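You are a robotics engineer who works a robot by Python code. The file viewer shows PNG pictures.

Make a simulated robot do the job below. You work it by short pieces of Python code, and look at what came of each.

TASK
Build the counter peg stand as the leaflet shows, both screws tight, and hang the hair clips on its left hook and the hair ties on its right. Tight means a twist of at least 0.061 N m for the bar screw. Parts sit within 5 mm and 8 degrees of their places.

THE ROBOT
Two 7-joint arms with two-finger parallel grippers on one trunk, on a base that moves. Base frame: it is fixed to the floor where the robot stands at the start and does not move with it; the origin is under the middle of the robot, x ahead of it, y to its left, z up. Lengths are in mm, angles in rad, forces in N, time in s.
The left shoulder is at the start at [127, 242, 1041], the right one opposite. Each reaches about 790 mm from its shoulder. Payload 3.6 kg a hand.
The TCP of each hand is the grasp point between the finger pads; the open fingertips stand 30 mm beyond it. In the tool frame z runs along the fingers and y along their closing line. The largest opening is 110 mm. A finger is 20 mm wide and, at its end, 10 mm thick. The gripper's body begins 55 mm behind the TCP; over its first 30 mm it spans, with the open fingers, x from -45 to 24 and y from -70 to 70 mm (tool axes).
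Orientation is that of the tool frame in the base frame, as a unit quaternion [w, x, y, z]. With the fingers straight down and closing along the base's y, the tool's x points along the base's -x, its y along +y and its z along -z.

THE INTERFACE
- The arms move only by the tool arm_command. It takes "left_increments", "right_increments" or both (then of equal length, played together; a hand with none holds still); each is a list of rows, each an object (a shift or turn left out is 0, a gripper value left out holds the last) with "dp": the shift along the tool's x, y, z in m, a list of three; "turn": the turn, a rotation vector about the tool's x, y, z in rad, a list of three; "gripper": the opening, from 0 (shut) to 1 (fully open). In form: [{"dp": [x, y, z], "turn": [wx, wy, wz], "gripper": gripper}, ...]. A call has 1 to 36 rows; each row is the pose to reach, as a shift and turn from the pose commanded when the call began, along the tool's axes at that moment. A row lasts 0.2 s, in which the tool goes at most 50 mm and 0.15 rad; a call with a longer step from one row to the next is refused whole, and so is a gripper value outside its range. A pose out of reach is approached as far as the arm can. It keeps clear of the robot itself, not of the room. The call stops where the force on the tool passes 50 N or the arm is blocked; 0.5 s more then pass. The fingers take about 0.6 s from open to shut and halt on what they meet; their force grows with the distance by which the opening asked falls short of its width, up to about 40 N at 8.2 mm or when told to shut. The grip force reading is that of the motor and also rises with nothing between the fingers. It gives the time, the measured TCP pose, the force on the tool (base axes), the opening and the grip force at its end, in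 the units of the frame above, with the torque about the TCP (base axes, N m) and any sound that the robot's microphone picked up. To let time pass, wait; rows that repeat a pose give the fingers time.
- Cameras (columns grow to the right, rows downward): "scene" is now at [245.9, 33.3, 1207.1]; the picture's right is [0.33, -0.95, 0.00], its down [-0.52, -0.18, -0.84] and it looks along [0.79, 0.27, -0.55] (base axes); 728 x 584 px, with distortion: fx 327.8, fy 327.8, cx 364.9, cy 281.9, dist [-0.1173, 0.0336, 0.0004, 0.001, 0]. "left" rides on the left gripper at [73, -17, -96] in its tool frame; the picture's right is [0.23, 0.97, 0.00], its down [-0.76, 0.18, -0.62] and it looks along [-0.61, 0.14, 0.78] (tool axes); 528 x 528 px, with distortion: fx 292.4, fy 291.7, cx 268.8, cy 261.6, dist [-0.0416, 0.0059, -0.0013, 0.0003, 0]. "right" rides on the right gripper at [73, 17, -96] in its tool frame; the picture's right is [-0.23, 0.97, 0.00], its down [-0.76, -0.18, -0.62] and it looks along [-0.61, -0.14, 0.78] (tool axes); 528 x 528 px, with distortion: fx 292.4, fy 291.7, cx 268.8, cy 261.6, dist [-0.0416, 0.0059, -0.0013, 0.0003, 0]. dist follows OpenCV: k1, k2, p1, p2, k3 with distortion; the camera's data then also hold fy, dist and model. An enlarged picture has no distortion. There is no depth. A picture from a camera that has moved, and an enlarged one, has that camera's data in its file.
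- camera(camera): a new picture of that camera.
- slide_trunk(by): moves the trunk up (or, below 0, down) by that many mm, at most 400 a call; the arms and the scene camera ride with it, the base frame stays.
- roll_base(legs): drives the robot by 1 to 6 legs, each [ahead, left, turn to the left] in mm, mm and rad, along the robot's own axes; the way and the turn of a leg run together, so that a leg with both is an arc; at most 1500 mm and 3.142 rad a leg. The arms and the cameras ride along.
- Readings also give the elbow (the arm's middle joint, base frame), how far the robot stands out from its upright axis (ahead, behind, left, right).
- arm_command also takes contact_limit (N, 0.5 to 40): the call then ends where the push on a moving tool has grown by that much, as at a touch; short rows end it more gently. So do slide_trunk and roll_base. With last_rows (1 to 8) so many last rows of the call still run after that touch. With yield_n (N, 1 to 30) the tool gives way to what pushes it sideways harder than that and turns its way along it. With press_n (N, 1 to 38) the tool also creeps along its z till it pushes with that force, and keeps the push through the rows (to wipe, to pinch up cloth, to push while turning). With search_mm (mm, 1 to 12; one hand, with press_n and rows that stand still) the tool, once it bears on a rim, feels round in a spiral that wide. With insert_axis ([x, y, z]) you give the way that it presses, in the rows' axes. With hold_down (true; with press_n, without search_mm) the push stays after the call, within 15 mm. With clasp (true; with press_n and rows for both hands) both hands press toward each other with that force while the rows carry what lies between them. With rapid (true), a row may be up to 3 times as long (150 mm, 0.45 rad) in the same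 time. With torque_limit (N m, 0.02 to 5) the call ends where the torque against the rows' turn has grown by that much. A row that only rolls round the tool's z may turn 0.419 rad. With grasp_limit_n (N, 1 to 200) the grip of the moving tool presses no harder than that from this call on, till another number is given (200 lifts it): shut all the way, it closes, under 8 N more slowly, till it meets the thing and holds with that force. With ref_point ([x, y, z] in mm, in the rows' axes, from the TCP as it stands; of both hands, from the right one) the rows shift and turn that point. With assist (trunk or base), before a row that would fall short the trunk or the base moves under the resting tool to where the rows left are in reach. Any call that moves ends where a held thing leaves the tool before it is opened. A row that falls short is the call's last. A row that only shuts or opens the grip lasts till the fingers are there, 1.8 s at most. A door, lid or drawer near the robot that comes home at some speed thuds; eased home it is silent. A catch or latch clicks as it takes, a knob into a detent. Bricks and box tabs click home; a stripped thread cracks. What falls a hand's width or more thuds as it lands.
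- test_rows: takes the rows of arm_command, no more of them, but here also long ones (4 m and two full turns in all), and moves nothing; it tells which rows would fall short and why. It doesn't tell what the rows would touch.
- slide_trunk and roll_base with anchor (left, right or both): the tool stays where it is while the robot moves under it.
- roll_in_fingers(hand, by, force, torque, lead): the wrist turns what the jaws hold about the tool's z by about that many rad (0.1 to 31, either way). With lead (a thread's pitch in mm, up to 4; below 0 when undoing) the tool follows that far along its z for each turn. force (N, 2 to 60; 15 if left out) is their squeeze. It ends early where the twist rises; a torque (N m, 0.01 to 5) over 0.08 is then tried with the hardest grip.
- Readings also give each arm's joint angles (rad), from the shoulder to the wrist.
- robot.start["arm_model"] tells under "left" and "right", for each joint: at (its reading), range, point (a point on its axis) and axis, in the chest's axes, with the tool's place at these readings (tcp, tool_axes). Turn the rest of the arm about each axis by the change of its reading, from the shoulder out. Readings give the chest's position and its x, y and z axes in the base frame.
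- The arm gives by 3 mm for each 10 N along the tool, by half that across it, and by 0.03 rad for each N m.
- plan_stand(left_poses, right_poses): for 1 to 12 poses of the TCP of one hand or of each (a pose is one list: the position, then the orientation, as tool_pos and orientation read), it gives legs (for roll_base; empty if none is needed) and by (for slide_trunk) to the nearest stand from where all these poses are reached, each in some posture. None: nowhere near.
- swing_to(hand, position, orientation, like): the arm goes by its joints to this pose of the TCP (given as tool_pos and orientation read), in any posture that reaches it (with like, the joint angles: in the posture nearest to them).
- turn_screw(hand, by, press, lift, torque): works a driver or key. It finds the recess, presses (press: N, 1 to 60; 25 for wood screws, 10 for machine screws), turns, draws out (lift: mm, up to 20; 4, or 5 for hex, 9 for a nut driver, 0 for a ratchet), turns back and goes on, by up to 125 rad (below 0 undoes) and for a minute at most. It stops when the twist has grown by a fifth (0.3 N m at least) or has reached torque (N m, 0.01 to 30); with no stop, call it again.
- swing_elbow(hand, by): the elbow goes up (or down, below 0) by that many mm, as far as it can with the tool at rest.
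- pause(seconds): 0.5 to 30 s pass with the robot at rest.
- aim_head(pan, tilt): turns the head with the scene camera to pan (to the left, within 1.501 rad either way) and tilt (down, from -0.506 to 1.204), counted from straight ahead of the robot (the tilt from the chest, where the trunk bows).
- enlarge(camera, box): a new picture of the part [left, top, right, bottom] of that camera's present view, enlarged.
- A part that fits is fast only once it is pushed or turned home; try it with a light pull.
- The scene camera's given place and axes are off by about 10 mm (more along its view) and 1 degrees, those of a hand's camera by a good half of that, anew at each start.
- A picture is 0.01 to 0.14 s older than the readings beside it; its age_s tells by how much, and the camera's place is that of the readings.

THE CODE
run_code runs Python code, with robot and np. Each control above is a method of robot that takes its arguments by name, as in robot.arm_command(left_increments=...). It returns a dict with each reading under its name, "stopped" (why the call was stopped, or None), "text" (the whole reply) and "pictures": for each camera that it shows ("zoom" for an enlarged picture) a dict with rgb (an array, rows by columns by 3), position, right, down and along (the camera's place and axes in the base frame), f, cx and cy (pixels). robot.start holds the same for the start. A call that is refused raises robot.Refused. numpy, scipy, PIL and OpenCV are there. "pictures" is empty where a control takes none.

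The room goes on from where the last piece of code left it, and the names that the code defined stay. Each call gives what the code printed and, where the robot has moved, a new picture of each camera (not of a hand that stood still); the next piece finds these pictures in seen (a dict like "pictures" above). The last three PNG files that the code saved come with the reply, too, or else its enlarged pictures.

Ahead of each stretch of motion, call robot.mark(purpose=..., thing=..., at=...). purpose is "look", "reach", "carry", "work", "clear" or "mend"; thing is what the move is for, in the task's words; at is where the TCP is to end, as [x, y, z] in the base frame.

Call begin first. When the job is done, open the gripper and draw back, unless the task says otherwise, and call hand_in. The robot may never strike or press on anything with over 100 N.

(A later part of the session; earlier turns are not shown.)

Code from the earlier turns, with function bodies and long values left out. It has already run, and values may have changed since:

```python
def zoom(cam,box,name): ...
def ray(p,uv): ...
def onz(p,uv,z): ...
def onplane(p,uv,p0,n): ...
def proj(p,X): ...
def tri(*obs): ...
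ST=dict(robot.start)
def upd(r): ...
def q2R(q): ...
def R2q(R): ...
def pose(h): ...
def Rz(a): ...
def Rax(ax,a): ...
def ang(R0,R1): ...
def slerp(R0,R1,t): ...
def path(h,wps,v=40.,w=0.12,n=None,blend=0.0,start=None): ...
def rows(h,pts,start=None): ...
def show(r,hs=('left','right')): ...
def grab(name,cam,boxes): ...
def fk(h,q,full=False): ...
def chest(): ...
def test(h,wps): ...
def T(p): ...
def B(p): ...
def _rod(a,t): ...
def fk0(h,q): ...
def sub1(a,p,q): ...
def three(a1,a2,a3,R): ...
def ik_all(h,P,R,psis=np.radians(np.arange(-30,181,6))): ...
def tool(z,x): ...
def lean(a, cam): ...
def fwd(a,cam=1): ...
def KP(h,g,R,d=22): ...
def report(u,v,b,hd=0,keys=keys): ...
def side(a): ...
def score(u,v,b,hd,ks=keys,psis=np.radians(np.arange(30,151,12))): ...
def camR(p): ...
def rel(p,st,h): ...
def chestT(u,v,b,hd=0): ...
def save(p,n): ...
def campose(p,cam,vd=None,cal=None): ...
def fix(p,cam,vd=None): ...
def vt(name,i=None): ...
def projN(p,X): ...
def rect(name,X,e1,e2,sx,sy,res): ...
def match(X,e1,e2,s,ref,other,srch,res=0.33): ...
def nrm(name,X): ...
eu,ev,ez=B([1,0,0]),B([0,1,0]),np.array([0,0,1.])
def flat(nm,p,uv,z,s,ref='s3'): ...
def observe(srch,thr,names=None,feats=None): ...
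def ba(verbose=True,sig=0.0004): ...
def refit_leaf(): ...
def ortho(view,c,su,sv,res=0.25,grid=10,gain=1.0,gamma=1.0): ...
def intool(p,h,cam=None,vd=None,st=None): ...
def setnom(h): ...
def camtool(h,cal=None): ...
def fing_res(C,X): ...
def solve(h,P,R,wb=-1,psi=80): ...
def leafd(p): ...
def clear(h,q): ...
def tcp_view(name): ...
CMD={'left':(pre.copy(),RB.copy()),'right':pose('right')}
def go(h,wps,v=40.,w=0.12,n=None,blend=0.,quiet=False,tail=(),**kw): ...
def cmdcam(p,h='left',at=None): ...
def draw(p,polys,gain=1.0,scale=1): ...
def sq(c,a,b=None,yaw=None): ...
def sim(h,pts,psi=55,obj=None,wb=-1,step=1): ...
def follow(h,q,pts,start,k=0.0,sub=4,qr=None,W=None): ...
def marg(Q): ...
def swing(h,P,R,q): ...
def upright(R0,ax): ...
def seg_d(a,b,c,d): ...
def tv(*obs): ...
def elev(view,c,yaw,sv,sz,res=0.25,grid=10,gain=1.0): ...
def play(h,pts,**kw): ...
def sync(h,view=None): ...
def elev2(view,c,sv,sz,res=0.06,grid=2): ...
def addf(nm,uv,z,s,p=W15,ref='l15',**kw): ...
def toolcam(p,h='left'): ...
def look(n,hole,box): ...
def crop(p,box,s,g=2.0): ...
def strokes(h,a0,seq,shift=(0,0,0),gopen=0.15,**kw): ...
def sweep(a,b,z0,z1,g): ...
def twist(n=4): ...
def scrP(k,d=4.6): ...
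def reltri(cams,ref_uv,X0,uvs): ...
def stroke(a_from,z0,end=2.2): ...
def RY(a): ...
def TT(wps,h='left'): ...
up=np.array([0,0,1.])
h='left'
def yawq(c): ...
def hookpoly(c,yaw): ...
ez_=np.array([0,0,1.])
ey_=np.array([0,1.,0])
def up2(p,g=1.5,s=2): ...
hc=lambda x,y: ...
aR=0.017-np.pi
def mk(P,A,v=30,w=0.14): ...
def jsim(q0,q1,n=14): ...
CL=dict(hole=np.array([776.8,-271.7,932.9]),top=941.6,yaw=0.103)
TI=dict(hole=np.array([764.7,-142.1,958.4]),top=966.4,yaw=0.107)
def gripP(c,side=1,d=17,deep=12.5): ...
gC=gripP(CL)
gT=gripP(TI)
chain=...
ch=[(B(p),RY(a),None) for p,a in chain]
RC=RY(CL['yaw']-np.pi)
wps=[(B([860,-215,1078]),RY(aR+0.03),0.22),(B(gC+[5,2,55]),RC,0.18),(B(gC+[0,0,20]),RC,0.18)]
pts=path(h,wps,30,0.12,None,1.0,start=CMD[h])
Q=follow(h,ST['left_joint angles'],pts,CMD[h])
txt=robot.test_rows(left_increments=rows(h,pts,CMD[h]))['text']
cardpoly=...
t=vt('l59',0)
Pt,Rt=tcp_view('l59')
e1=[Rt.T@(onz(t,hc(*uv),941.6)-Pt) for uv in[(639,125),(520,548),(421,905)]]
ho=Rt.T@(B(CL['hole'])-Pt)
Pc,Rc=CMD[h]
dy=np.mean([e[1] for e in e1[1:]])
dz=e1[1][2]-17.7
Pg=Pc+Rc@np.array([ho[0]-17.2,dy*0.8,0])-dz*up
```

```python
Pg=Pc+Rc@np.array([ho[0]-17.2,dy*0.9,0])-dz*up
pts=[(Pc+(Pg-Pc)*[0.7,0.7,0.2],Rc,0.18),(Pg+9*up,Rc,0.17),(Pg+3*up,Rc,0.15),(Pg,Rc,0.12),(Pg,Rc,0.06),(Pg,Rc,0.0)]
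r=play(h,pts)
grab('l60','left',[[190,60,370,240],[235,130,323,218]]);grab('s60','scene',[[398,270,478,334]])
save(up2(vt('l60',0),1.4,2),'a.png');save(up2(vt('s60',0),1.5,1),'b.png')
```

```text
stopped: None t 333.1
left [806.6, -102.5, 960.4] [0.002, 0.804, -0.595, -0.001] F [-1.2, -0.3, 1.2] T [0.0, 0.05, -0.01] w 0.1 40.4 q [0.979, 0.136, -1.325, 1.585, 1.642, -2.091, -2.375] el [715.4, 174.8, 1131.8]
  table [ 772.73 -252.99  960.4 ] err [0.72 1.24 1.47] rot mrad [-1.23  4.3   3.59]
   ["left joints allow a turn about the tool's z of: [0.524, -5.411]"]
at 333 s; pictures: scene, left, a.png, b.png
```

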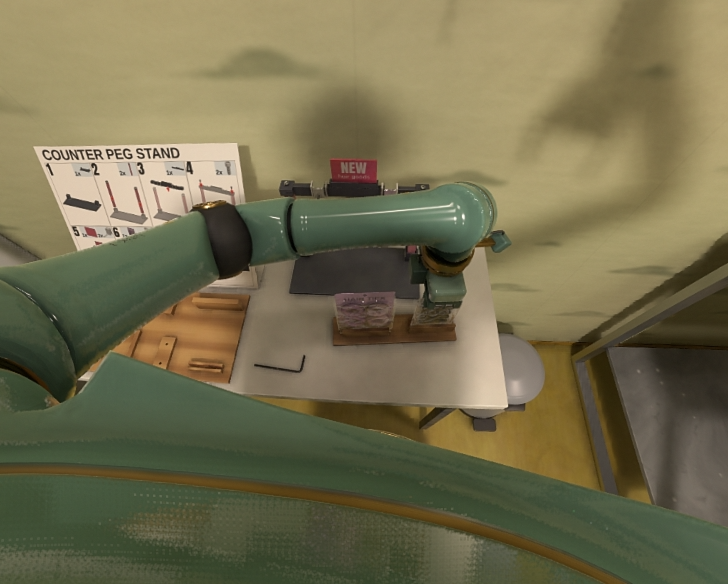

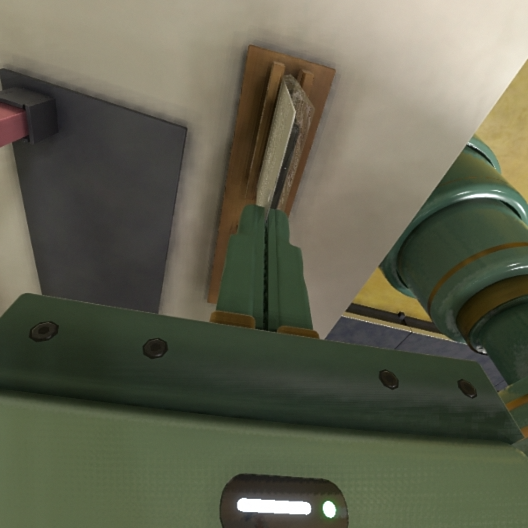

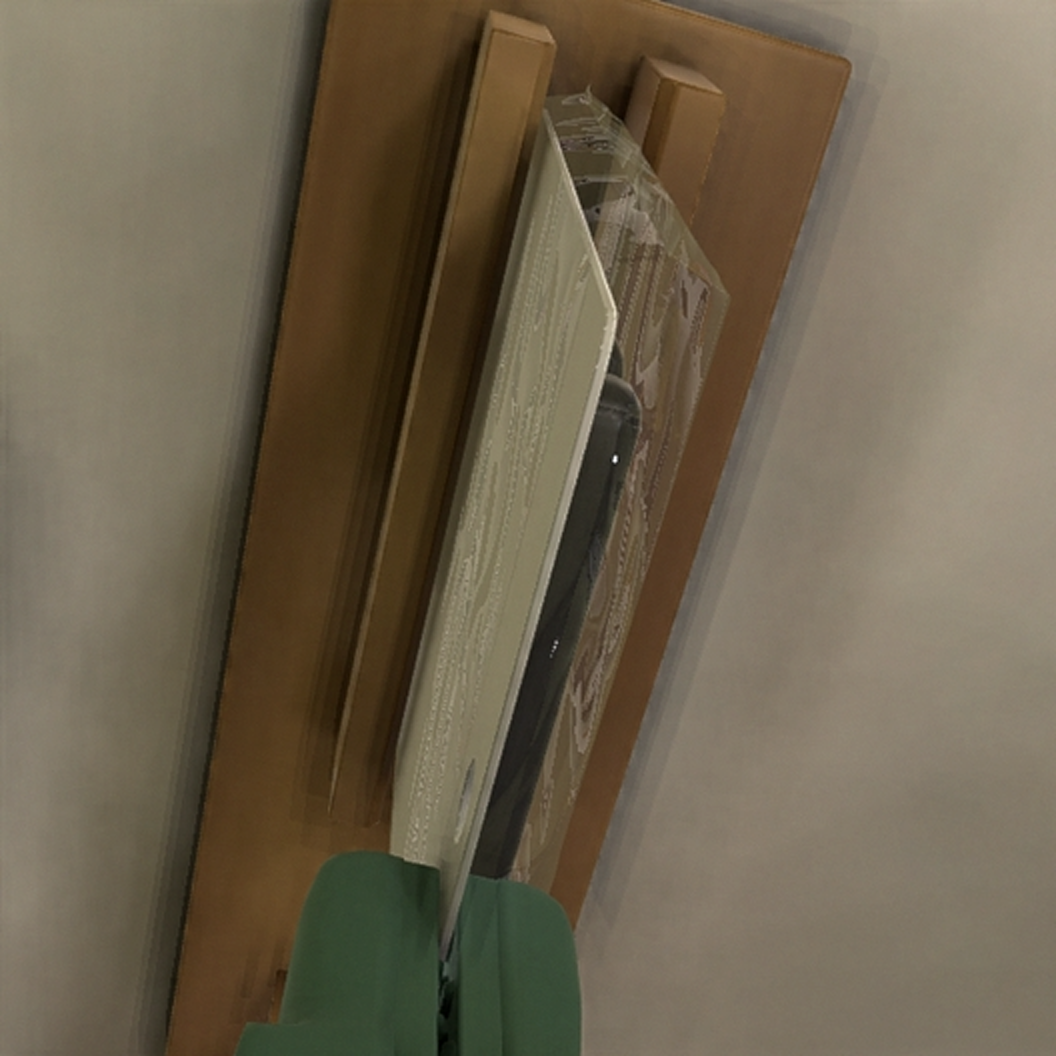

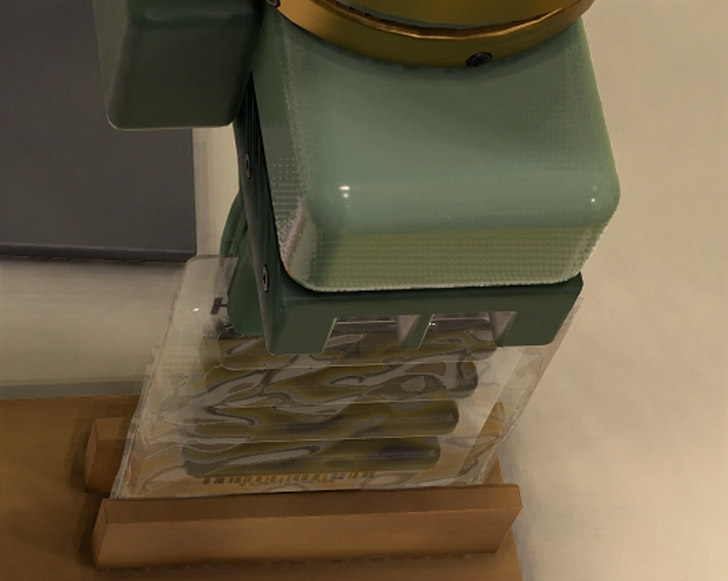

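```python
tc=toolcam(vt('l60',0))
for y in(-0.7,-0.3): print(y,[np.round(onplane(tc,hc(*uv),[0,y,0],ey_),2) for uv in[(464,802),(473,758),(456,845)]])
for z in(26,26.5,27): print(z,[np.round(onplane(tc,hc(*uv),[0,0,z],ez_),2) for uv in[(464,802),(473,758),(456,845)]])
Pt,Rt=tcp_view('l60');print(Rt.T@(B(CL['hole'])-Pt),T(Pt))
hoC=np.array([17.2,0,26.5])
pegL=np.array([870.6,-50.9,1020.4])
RH=RY(aR);Pc,Rc=CMD[h]
so=B(pegL+[-14,-0.2,0.6])-RH@hoC;print(T(so))
wps=[(Pc+40*up,Rc,0),(B([815,-240,1030]),RY(aR+0.05),0),(B([835,-130,1046]),RH,0),(so+B([-12,0,0]),RH,0),(so,RH,0)]
pts=path(h,wps,24,0.12,None,0.9,start=CMD[h]);Q=follow(h,ST['left_joint angles'],pts,CMD[h]);print(len(pts),marg(Q),np.round(Q[-1],2))
print(np.round([T(p[0]) for p in pts]).tolist())
txt=robot.test_rows(left_increments=rows(h,pts+[(so+B([k,0,0]),RH,0) for k in range(4,48,4)],CMD[h]))['text'];print(txt)
```

```text
-0.7 [array([16.58, -0.7 , 28.56]), array([19.67, -0.7 , 30.32]), array([13.82, -0.7 , 26.28])]
-0.3 [array([14.98, -0.3 , 32.01]), array([18.15, -0.3 , 33.83]), array([12.14, -0.3 , 29.68])]
26 [array([17.77, -1.  , 26.  ]), array([21.54, -1.19, 26.  ]), array([13.96, -0.73, 26.  ])]
26.5 [array([17.53, -0.94, 26.5 ]), array([21.32, -1.14, 26.5 ]), array([13.72, -0.67, 26.5 ])]
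27 [array([17.3 , -0.88, 27.  ]), array([21.11, -1.08, 27.  ]), array([13.47, -0.62, 27.  ])]
[18.77 -0.28 27.21] [ 774.65 -253.05  960.11]
[ 856.31  -33.9  1047.5 ]
16 (np.float64(0.28), 'row', 15, 'j', 7) [ 1.03  0.76 -1.06  1.91  1.98 -2.21 -2.72]
[[772.0, -254.0, 970.0], [774.0, -253.0, 990.0], [784.0, -250.0, 1007.0], [800.0, -245.0, 1019.0], [813.0, -234.0, 1029.0], [819.0, -216.0, 1034.0], [823.0, -194.0, 1037.0], [827.0, -173.0, 1040.0], [831.0, -152.0, 1043.0], [834.0, -130.0, 1045.0], [837.0, -109.0, 1046.0], [839.0, -87.0, 1047.0], [841.0, -65.0, 1047.0], [845.0, -46.0, 1047.0], [849.0, -34.0, 1047.0], [856.0, -34.0, 1048.0]]
every row is in reach
at 333 s; pictures: scene
```

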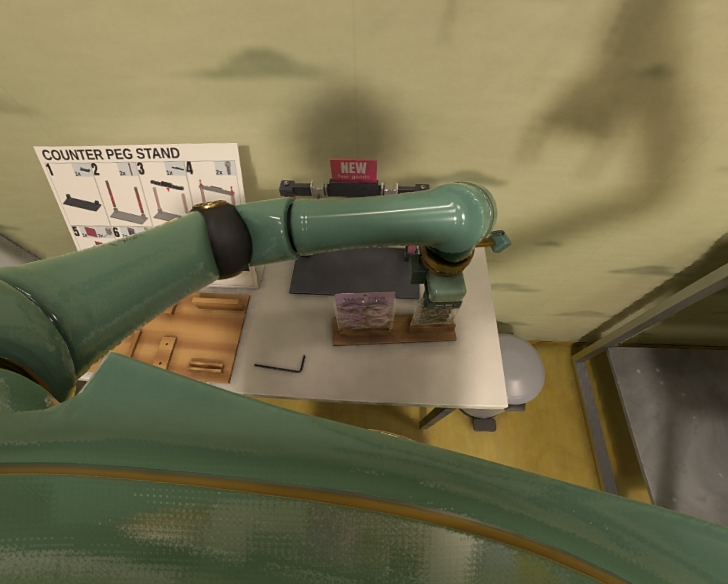

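```python
hoC=np.array([17.5,0,26.8]);so=B(pegL+[-14,-0.2,0.6])-RH@hoC
wps=[(Pc+48*up,Rc,0),(B([818,-238,1034]),RY(aR+0.05),0),(B([835,-130,1046]),RH,0),(so+B([-12,0,0]),RH,0),(so,RH,0)]
robot.mark(purpose='carry',thing='hair clips',at=[float(x) for x in B([901,-50,1019])-RH@hoC])
r=go(h,wps,v=22,blend=0.9)
grab('l61','left',[[190,110,370,290],[215,135,303,223]]);grab('s61','scene',[[275,170,355,234],[295,195,335,227]])
save(up2(vt('l61',1),1.4,2),'a.png');save(up2(vt('s61',0),1.6,1),'b.png')
```

```text
stopped: None t 336.9
left [848.8, 129.6, 1047.7] [0.0, 0.777, -0.63, -0.002] F [0.5, -0.4, 0.0] T [0.03, -0.01, -0.01] w 0.1 39.9 q [1.038, 0.759, -1.068, 1.906, 1.983, -2.213, -2.716] el [671.5, 352.7, 1190.8]
  table [ 858.    -33.04 1047.7 ] err [ 1.7   0.57 -0.1 ] rot mrad [3.06 2.57 1.2 ]
   ["left joints allow a turn about the tool's z of: [0.524, -5.934]"]
at 337 s; pictures: scene, left, a.png, b.png
```

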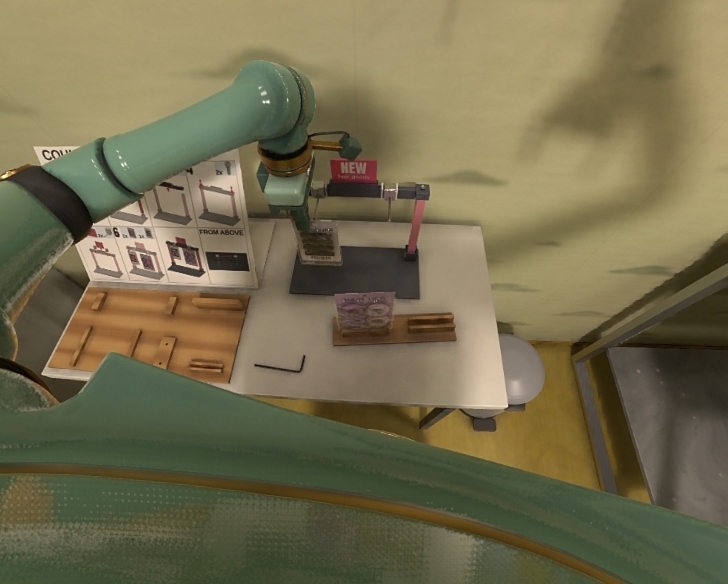

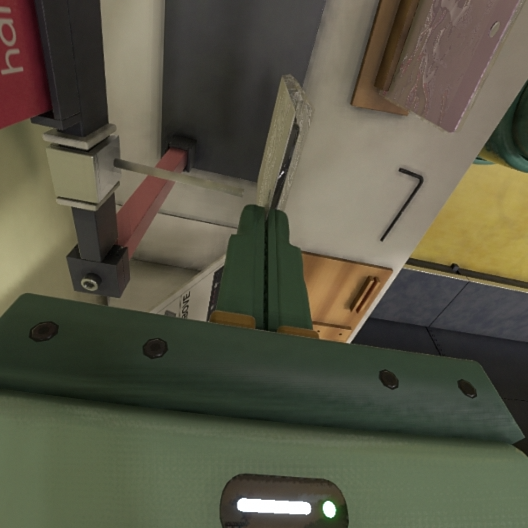

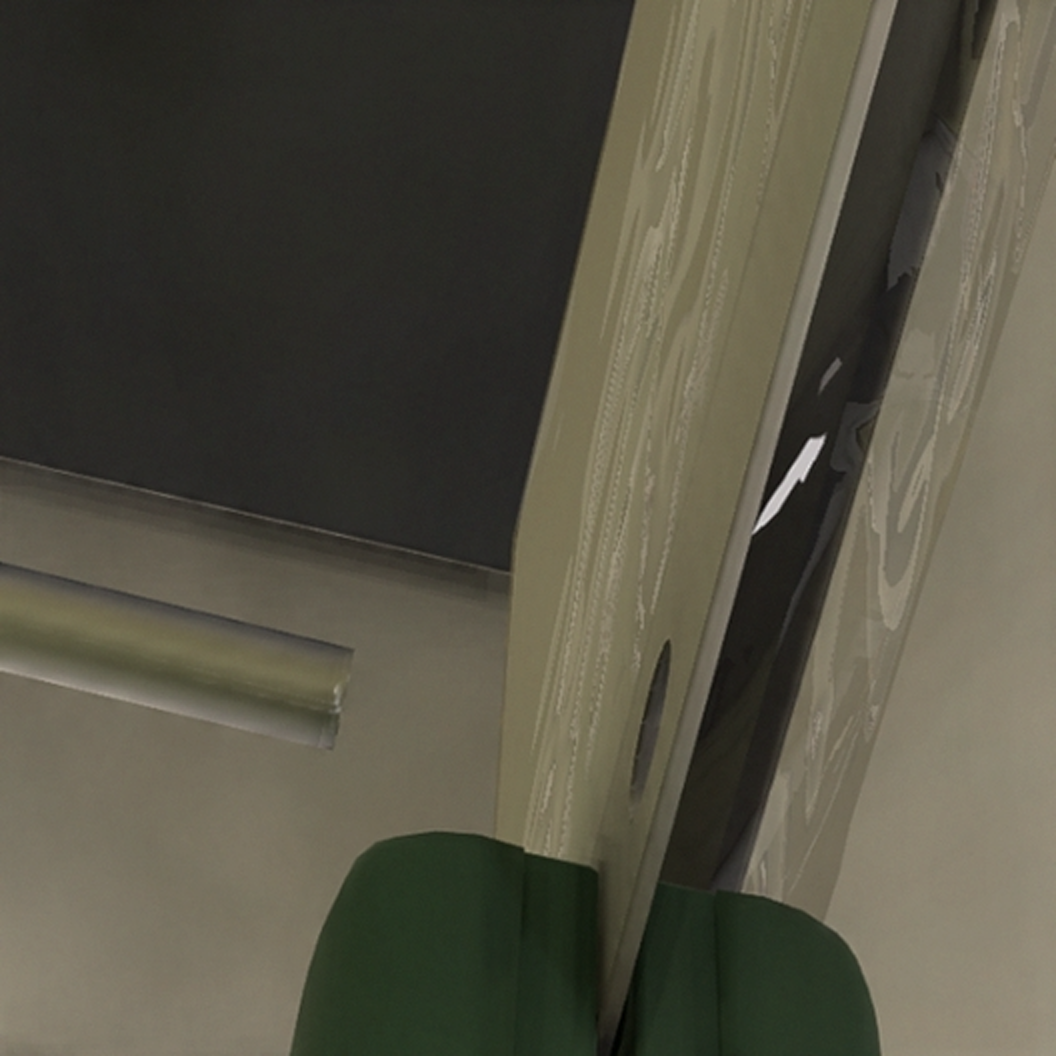

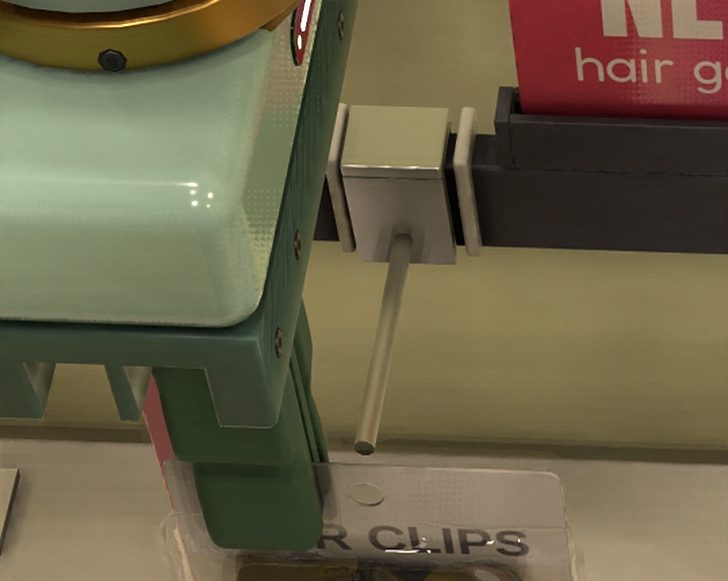

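```python
grab('s61','scene',[[275,170,355,234],[295,208,335,240]]);grab('l61','left',[[190,110,370,290],[215,135,303,223],[100,100,280,280]])
save(up2(vt('s61',1),1.8,1),'b.png');save(up2(vt('l61',2),1.4,2),'a.png')
```

```text
at 337 s; pictures: b.png, a.png
```

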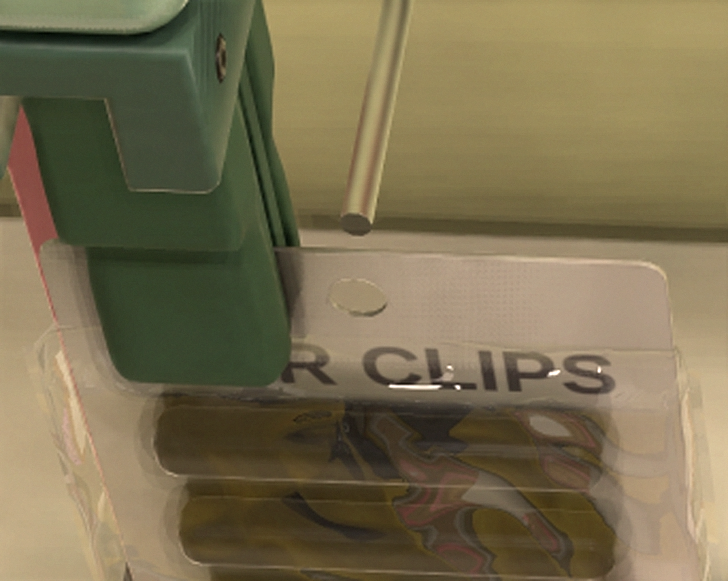

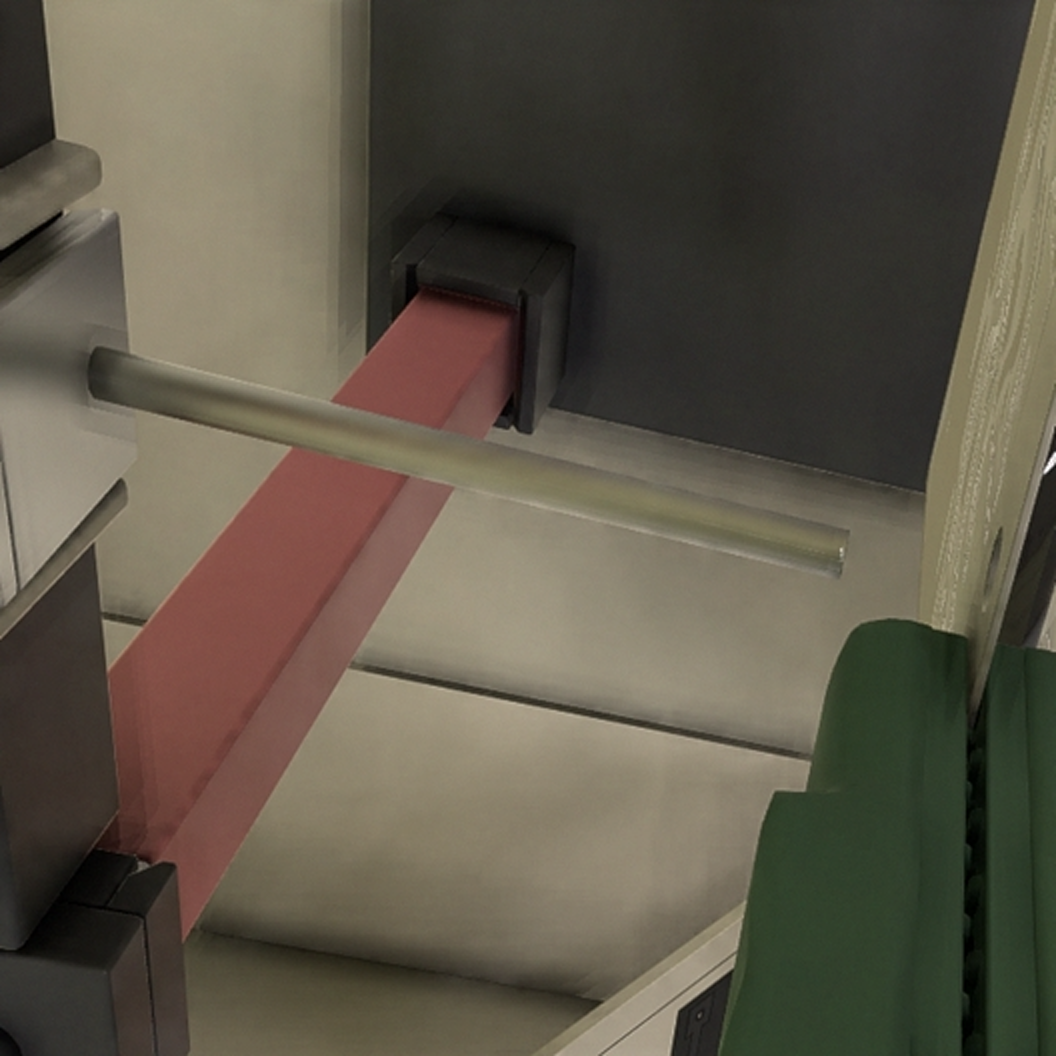

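```python
Pt,Rt=tcp_view('l61');tc=toolcam(vt('l61',1))
hb=onplane(tc,hc(649.5,732),[0,0,26.8],ez_);print('hole back',hb)
hm=hb+[0,0.6,0];X0=Pt+Rt@hm;uvm=proj(vt('l61',1),X0);print(uvm*2)
d,e=reltri([vt('l61',1),vt('s61',1)],[uvm,(357,297)],X0,[hc(343,699),(356.5,224)]);print('tip',d,e)
d2,e=reltri([vt('l61',2),vt('s61',0)],[proj(vt('l61',2),X0),proj(vt('s61',0),onplane(vt('s61',1),(357,297),X0,eu))],X0,[hc(97,373),(402,243)]);print('root',d2,e)
print(T(X0),tv(('l61',1,uvm),('s61',1,(357,297))),tv(('l61',1,hc(343,699)),('s61',1,(356.5,224))))
print('slope',(d2-d)/(d2-d)[0])
# sensitivity
for du in((0,3),(3,0)):
    print(du,reltri([vt('l61',1),vt('s61',1)],[uvm,(357,297)],X0,[hc(343,699),(356.5+du[0],224+du[1])])[0]-d,reltri([vt('l61',1),vt('s61',1)],[uvm,(357,297)],X0,[hc(343+2*du[0],699+2*du[1]),(356.5,224)])[0]-d)
print(T(ray(vt('s61',1),(357,297))[1]),T(ray(vt('l61',1),uvm)[1]))
```

```text
hole back [17.37 -0.84 26.8 ]
[664.09 734.88]
tip [12.27  2.11 -1.05] [0.06, 0.06]
root [71.01  4.05 -5.82] [0.2, 0.2]
[ 858.64  -52.47 1020.81] (array([ 858.65,  -52.95, 1021.15]), [0.29, 0.29]) (array([ 870.88,  -50.87, 1020.16]), [0.34, 0.34])
slope [ 1.    0.03 -0.08]
(0, 3) [-0.03  0.13 -0.46] [-0.07  0.06  0.14]
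(3, 0) [-0.03 -0.25  0.16] [-0.21 -0.11  0.21]
[ 0.63  0.2  -0.75] [-0.12  0.42 -0.9 ]
at 337 s; pictures: none, as the robot has not moved
```

```python
Pc,Rc=CMD[h];Pm0=pose(h)[0];dv=B([8.5,2.0,-0.75])
r=play(h,[(Pc+dv*0.55,Rc,0),(Pc+dv,Rc,0)]);print('moved',T(pose(h)[0]-Pm0))
grab('s62','scene',[[275,170,355,234],[295,208,335,240]]);grab('l62','left',[[215,135,303,223]])
save(up2(vt('s62',1),1.8,1),'b.png');save(up2(vt('l62',0),1.4,2),'a.png')
```

```text
stopped: None t 337.6
left [856.1, 131.9, 1047.3] [0.0, 0.777, -0.63, -0.003] F [-0.6, 0.6, 0.7] T [-0.02, 0.03, 0.01] w 0.1 40.2 q [1.038, 0.75, -1.059, 1.873, 1.976, -2.213, -2.745] el [674.9, 352.7, 1187.6]
  table [ 865.6   -32.16 1047.3 ] err [ 0.8  -0.55  0.25] rot mrad [4.59 3.86 1.2 ]
   ["left joints allow a turn about the tool's z of: [0.524, -5.934]"]
moved [ 7.6   0.88 -0.4 ]
at 338 s; pictures: scene, left, b.png, a.png
```

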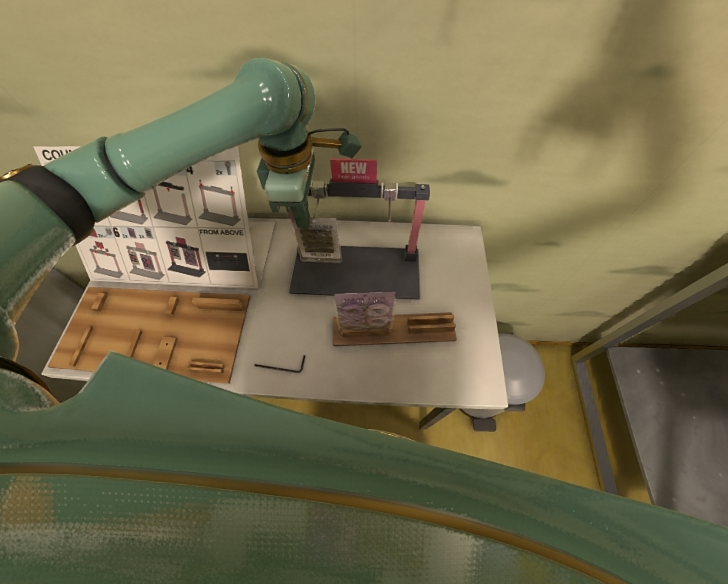

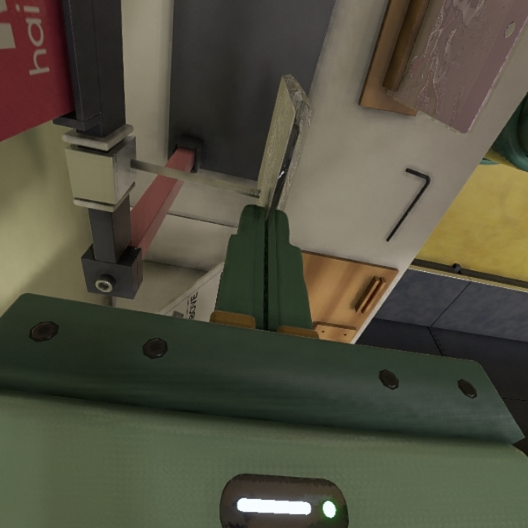

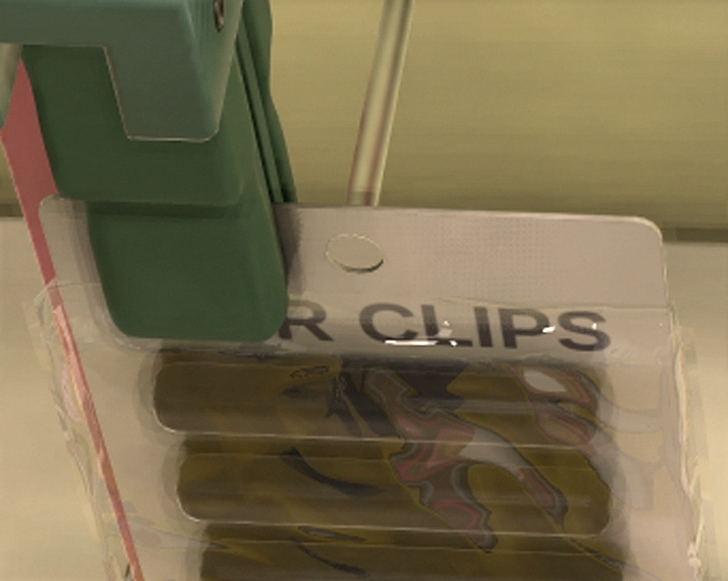

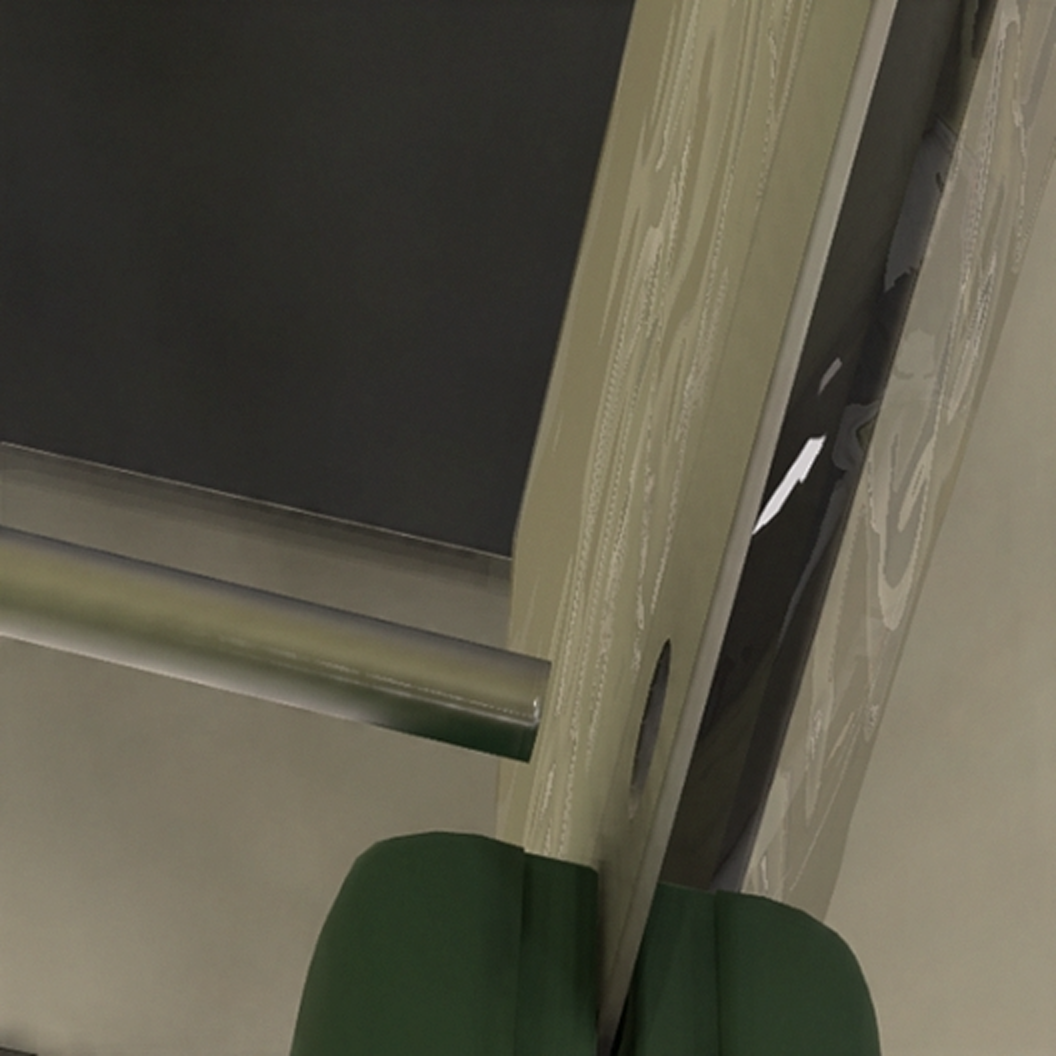

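```python
Pt,Rt=tcp_view('l62');X0=Pt+Rt@hm;uvm=proj(vt('l62',0),X0)
d3,e=reltri([vt('l62',0),vt('s62',1)],[uvm,(355,253)],X0,[hc(541,711),(357.5,224)]);print('tip',d3,e)
sl=np.array([1,0.033,-0.081])
if abs(d3[1])<1.3 and abs(d3[2])<1.3:
    Pc,Rc=CMD[h];Pm0=pose(h)[0]
    lat=np.array([0,d3[1],d3[2]])-np.array([0,sl[1],sl[2]])*d3[0];print(lat)
    pts=[(Pc+B(lat*min(1,s/2.5)+sl*s),Rc,0) for s in(2.5,5,8,12,17,22,27,31,d3[0]+29.5)]
    r=play(h,pts,contact_limit=2.5);print('moved',T(pose(h)[0]-Pm0))
    grab('s63','scene',[[275,170,355,234],[295,195,335,227]]);grab('l63','left',[[190,110,370,290]])
    save(up2(vt('s63',0),1.8,1),'b.png');save(up2(vt('l63',0),1.4,2),'a.png')
```

```text
tip [ 4.84  0.42 -0.33] [0.05, 0.05]
[0.   0.26 0.06]
stopped: None t 339.9
left [889.2, 140.6, 1043.8] [0.0, 0.777, -0.63, -0.003] F [1.1, -0.5, -0.4] T [0.0, -0.01, -0.02] w 0.1 39.9 q [1.054, 0.7, -1.031, 1.724, 1.948, -2.213, -2.854] el [684.8, 338.8, 1191.3]
  table [ 899.75  -29.86 1043.8 ] err [ 0.61  0.34 -0.53] rot mrad [4.59 3.86 1.2 ]
   ["left joints allow a turn about the tool's z of: [0.175, -6.109]"]
moved [34.15  2.29 -3.5 ]
at 340 s; pictures: scene, left, b.png, a.png
```

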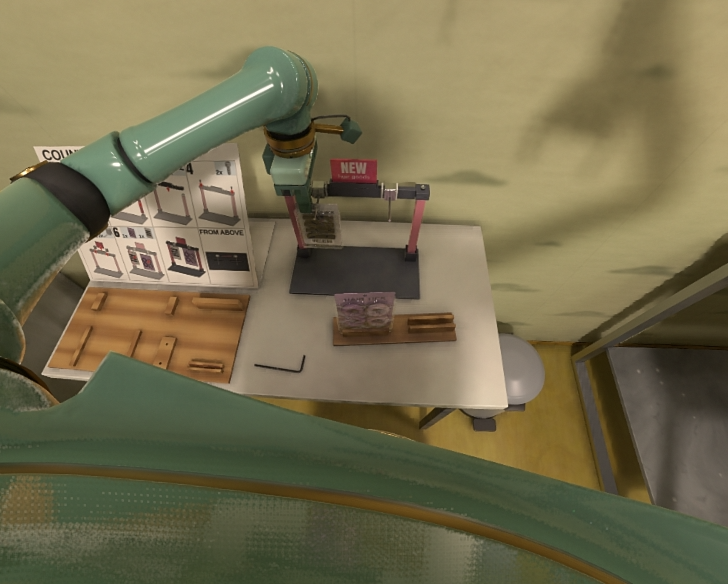

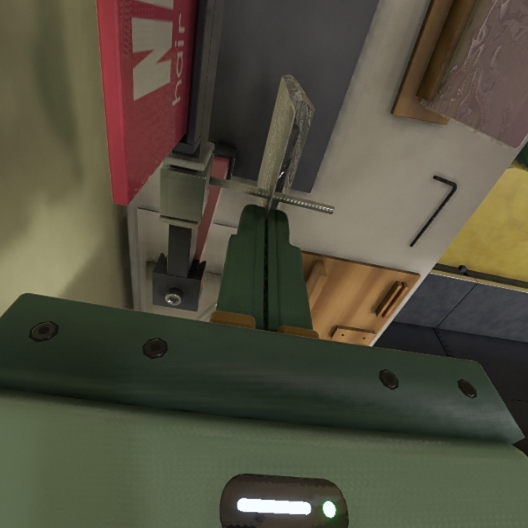

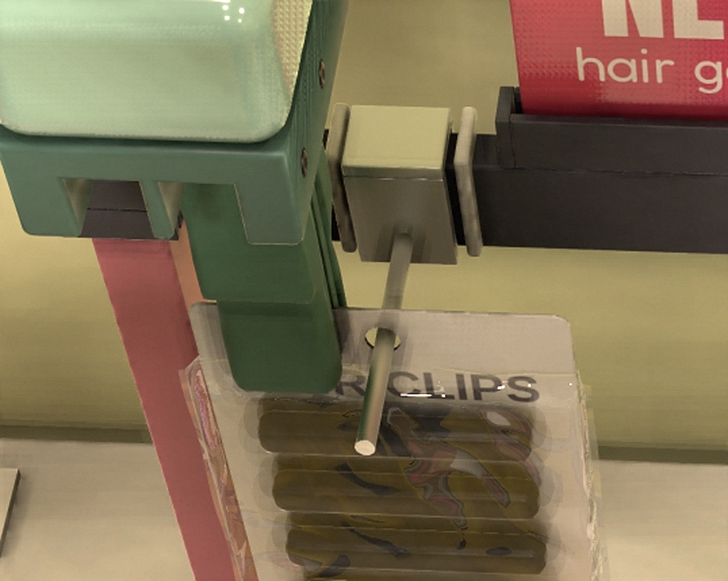

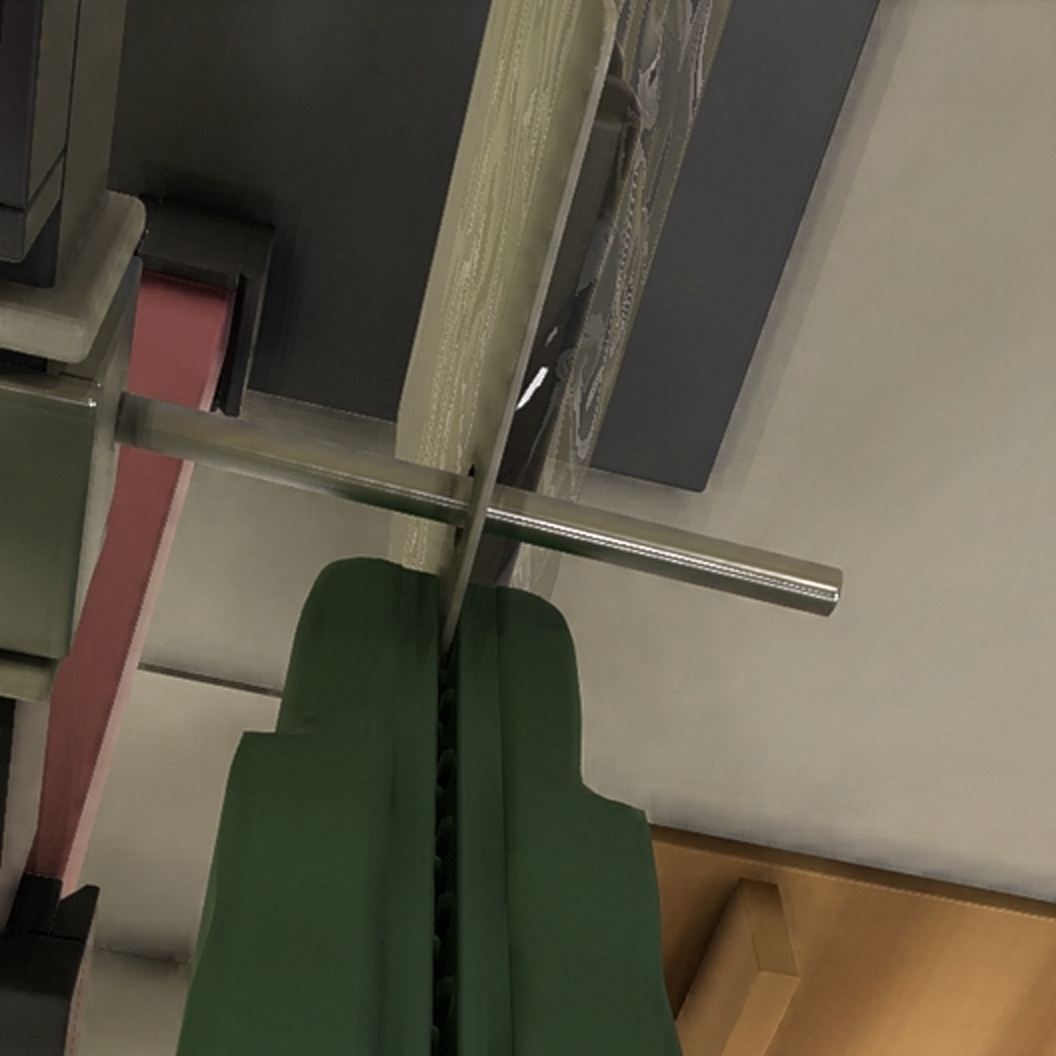

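```python
Pc,Rc=CMD[h]
robot.mark(purpose='clear',thing='hair clips',at=[float(x) for x in Pc+32*up])
r=play(h,[(Pc-0.4*up,Rc,0.07),(Pc-0.4*up,Rc,0.13),(Pc+5*up,Rc,0.14),(Pc+18*up,Rc,0.15),(Pc+32*up,Rc,0.16)])
grab('s64','scene',[[275,180,365,252],[325,283,405,347]]);grab('l64','left',[[170,70,370,270]])
save(up2(vt('s64',0),1.8,1),'b.png');save(up2(vt('l64',0),1.4,1),'a.png');save(draw(vt('s64',1),cardpoly(TI,100),1.5),'c.png')
```

```text
stopped: None t 342.2
left [890.8, 140.5, 1077.1] [0.001, 0.777, -0.629, -0.001] F [0.2, 0.1, 0.6] T [0.0, -0.01, -0.02] w 17.2 0.0 q [1.141, 0.716, -1.056, 1.742, 2.056, -2.262, -2.794] el [692.4, 344.1, 1212.0]
  table [ 901.3   -30.26 1077.1 ] err [ 2.17 -0.06  0.77] rot mrad [0.24 2.82 2.75]
   ["left joints allow a turn about the tool's z of: [0.524, -6.109]"]
at 342 s; pictures: scene, left, b.png, a.png, c.png
```

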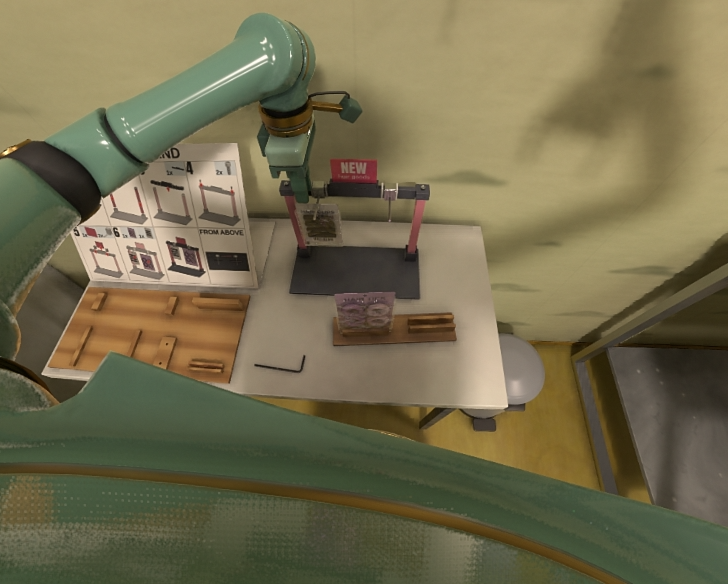

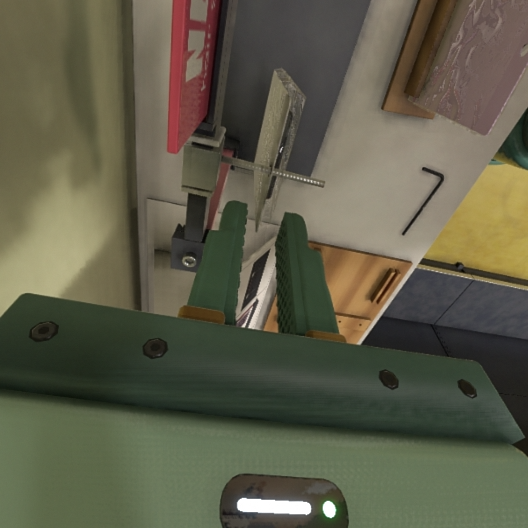

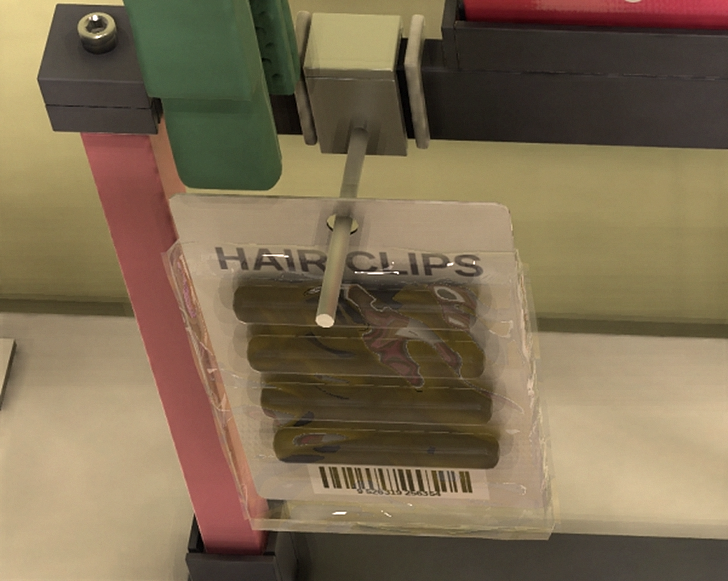

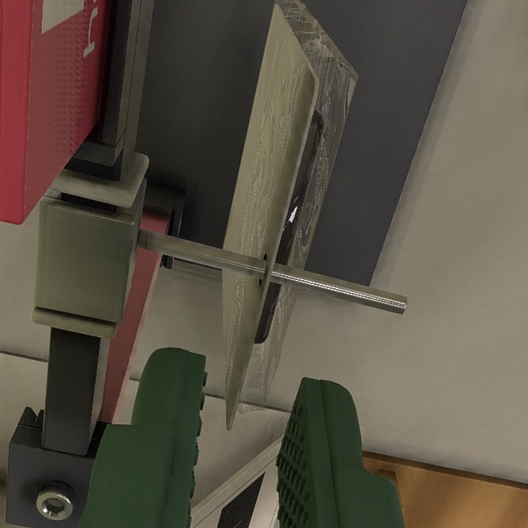

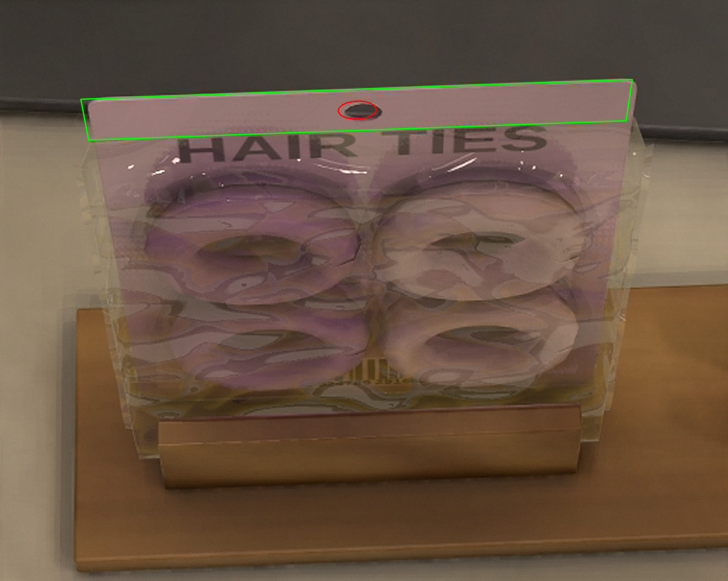

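```python
RTi=RY(TI['yaw']-np.pi);gT2=gT+[-2.5,0,0]
wps=[(B([835,-70,1072]),RY(aR+0.03),0.18),(B(gT2+[5,2,50]),RTi,0.18),(B(gT2+[0,0,19]),RTi,0.18)]
pts=path(h,wps,28,0.12,None,1.0,start=CMD[h]);Q=follow(h,ST['left_joint angles'],pts,CMD[h]);print(len(pts),marg(Q),np.round(Q[-1],2))
txt=robot.test_rows(left_increments=rows(h,pts,CMD[h]))['text'];print(txt)
if txt.startswith('every'):
    robot.mark(purpose='reach',thing='hair ties',at=[float(x) for x in B(gT)])
    r=play(h,pts)
    grab('l65','left',[[170,60,390,280]])
    save(draw(vt('l65',0),cardpoly(TI,100),1.3,2),'a.png')
```

```text
10 (np.float64(0.25), 'row', 0, 'j', 7) [ 1.    0.56 -1.29  2.06  1.82 -2.16 -2.27]
every row is in reach
stopped: None t 344.7
left [770.7, 20.4, 1003.0] [0.002, 0.803, -0.595, -0.002] F [-0.7, 0.4, 0.0] T [0.04, 0.02, 0.05] w 19.1 0.1 q [1.002, 0.553, -1.295, 2.058, 1.827, -2.161, -2.272] el [695.4, 299.3, 1157.6]
  table [ 760.68 -125.52 1003.  ] err [ 0.3  -0.32  0.1 ] rot mrad [ 0.23  5.66 -1.6 ]
   ["left joints allow a turn about the tool's z of: [0.873, -5.411]"]
at 345 s; pictures: scene, left, a.png
```

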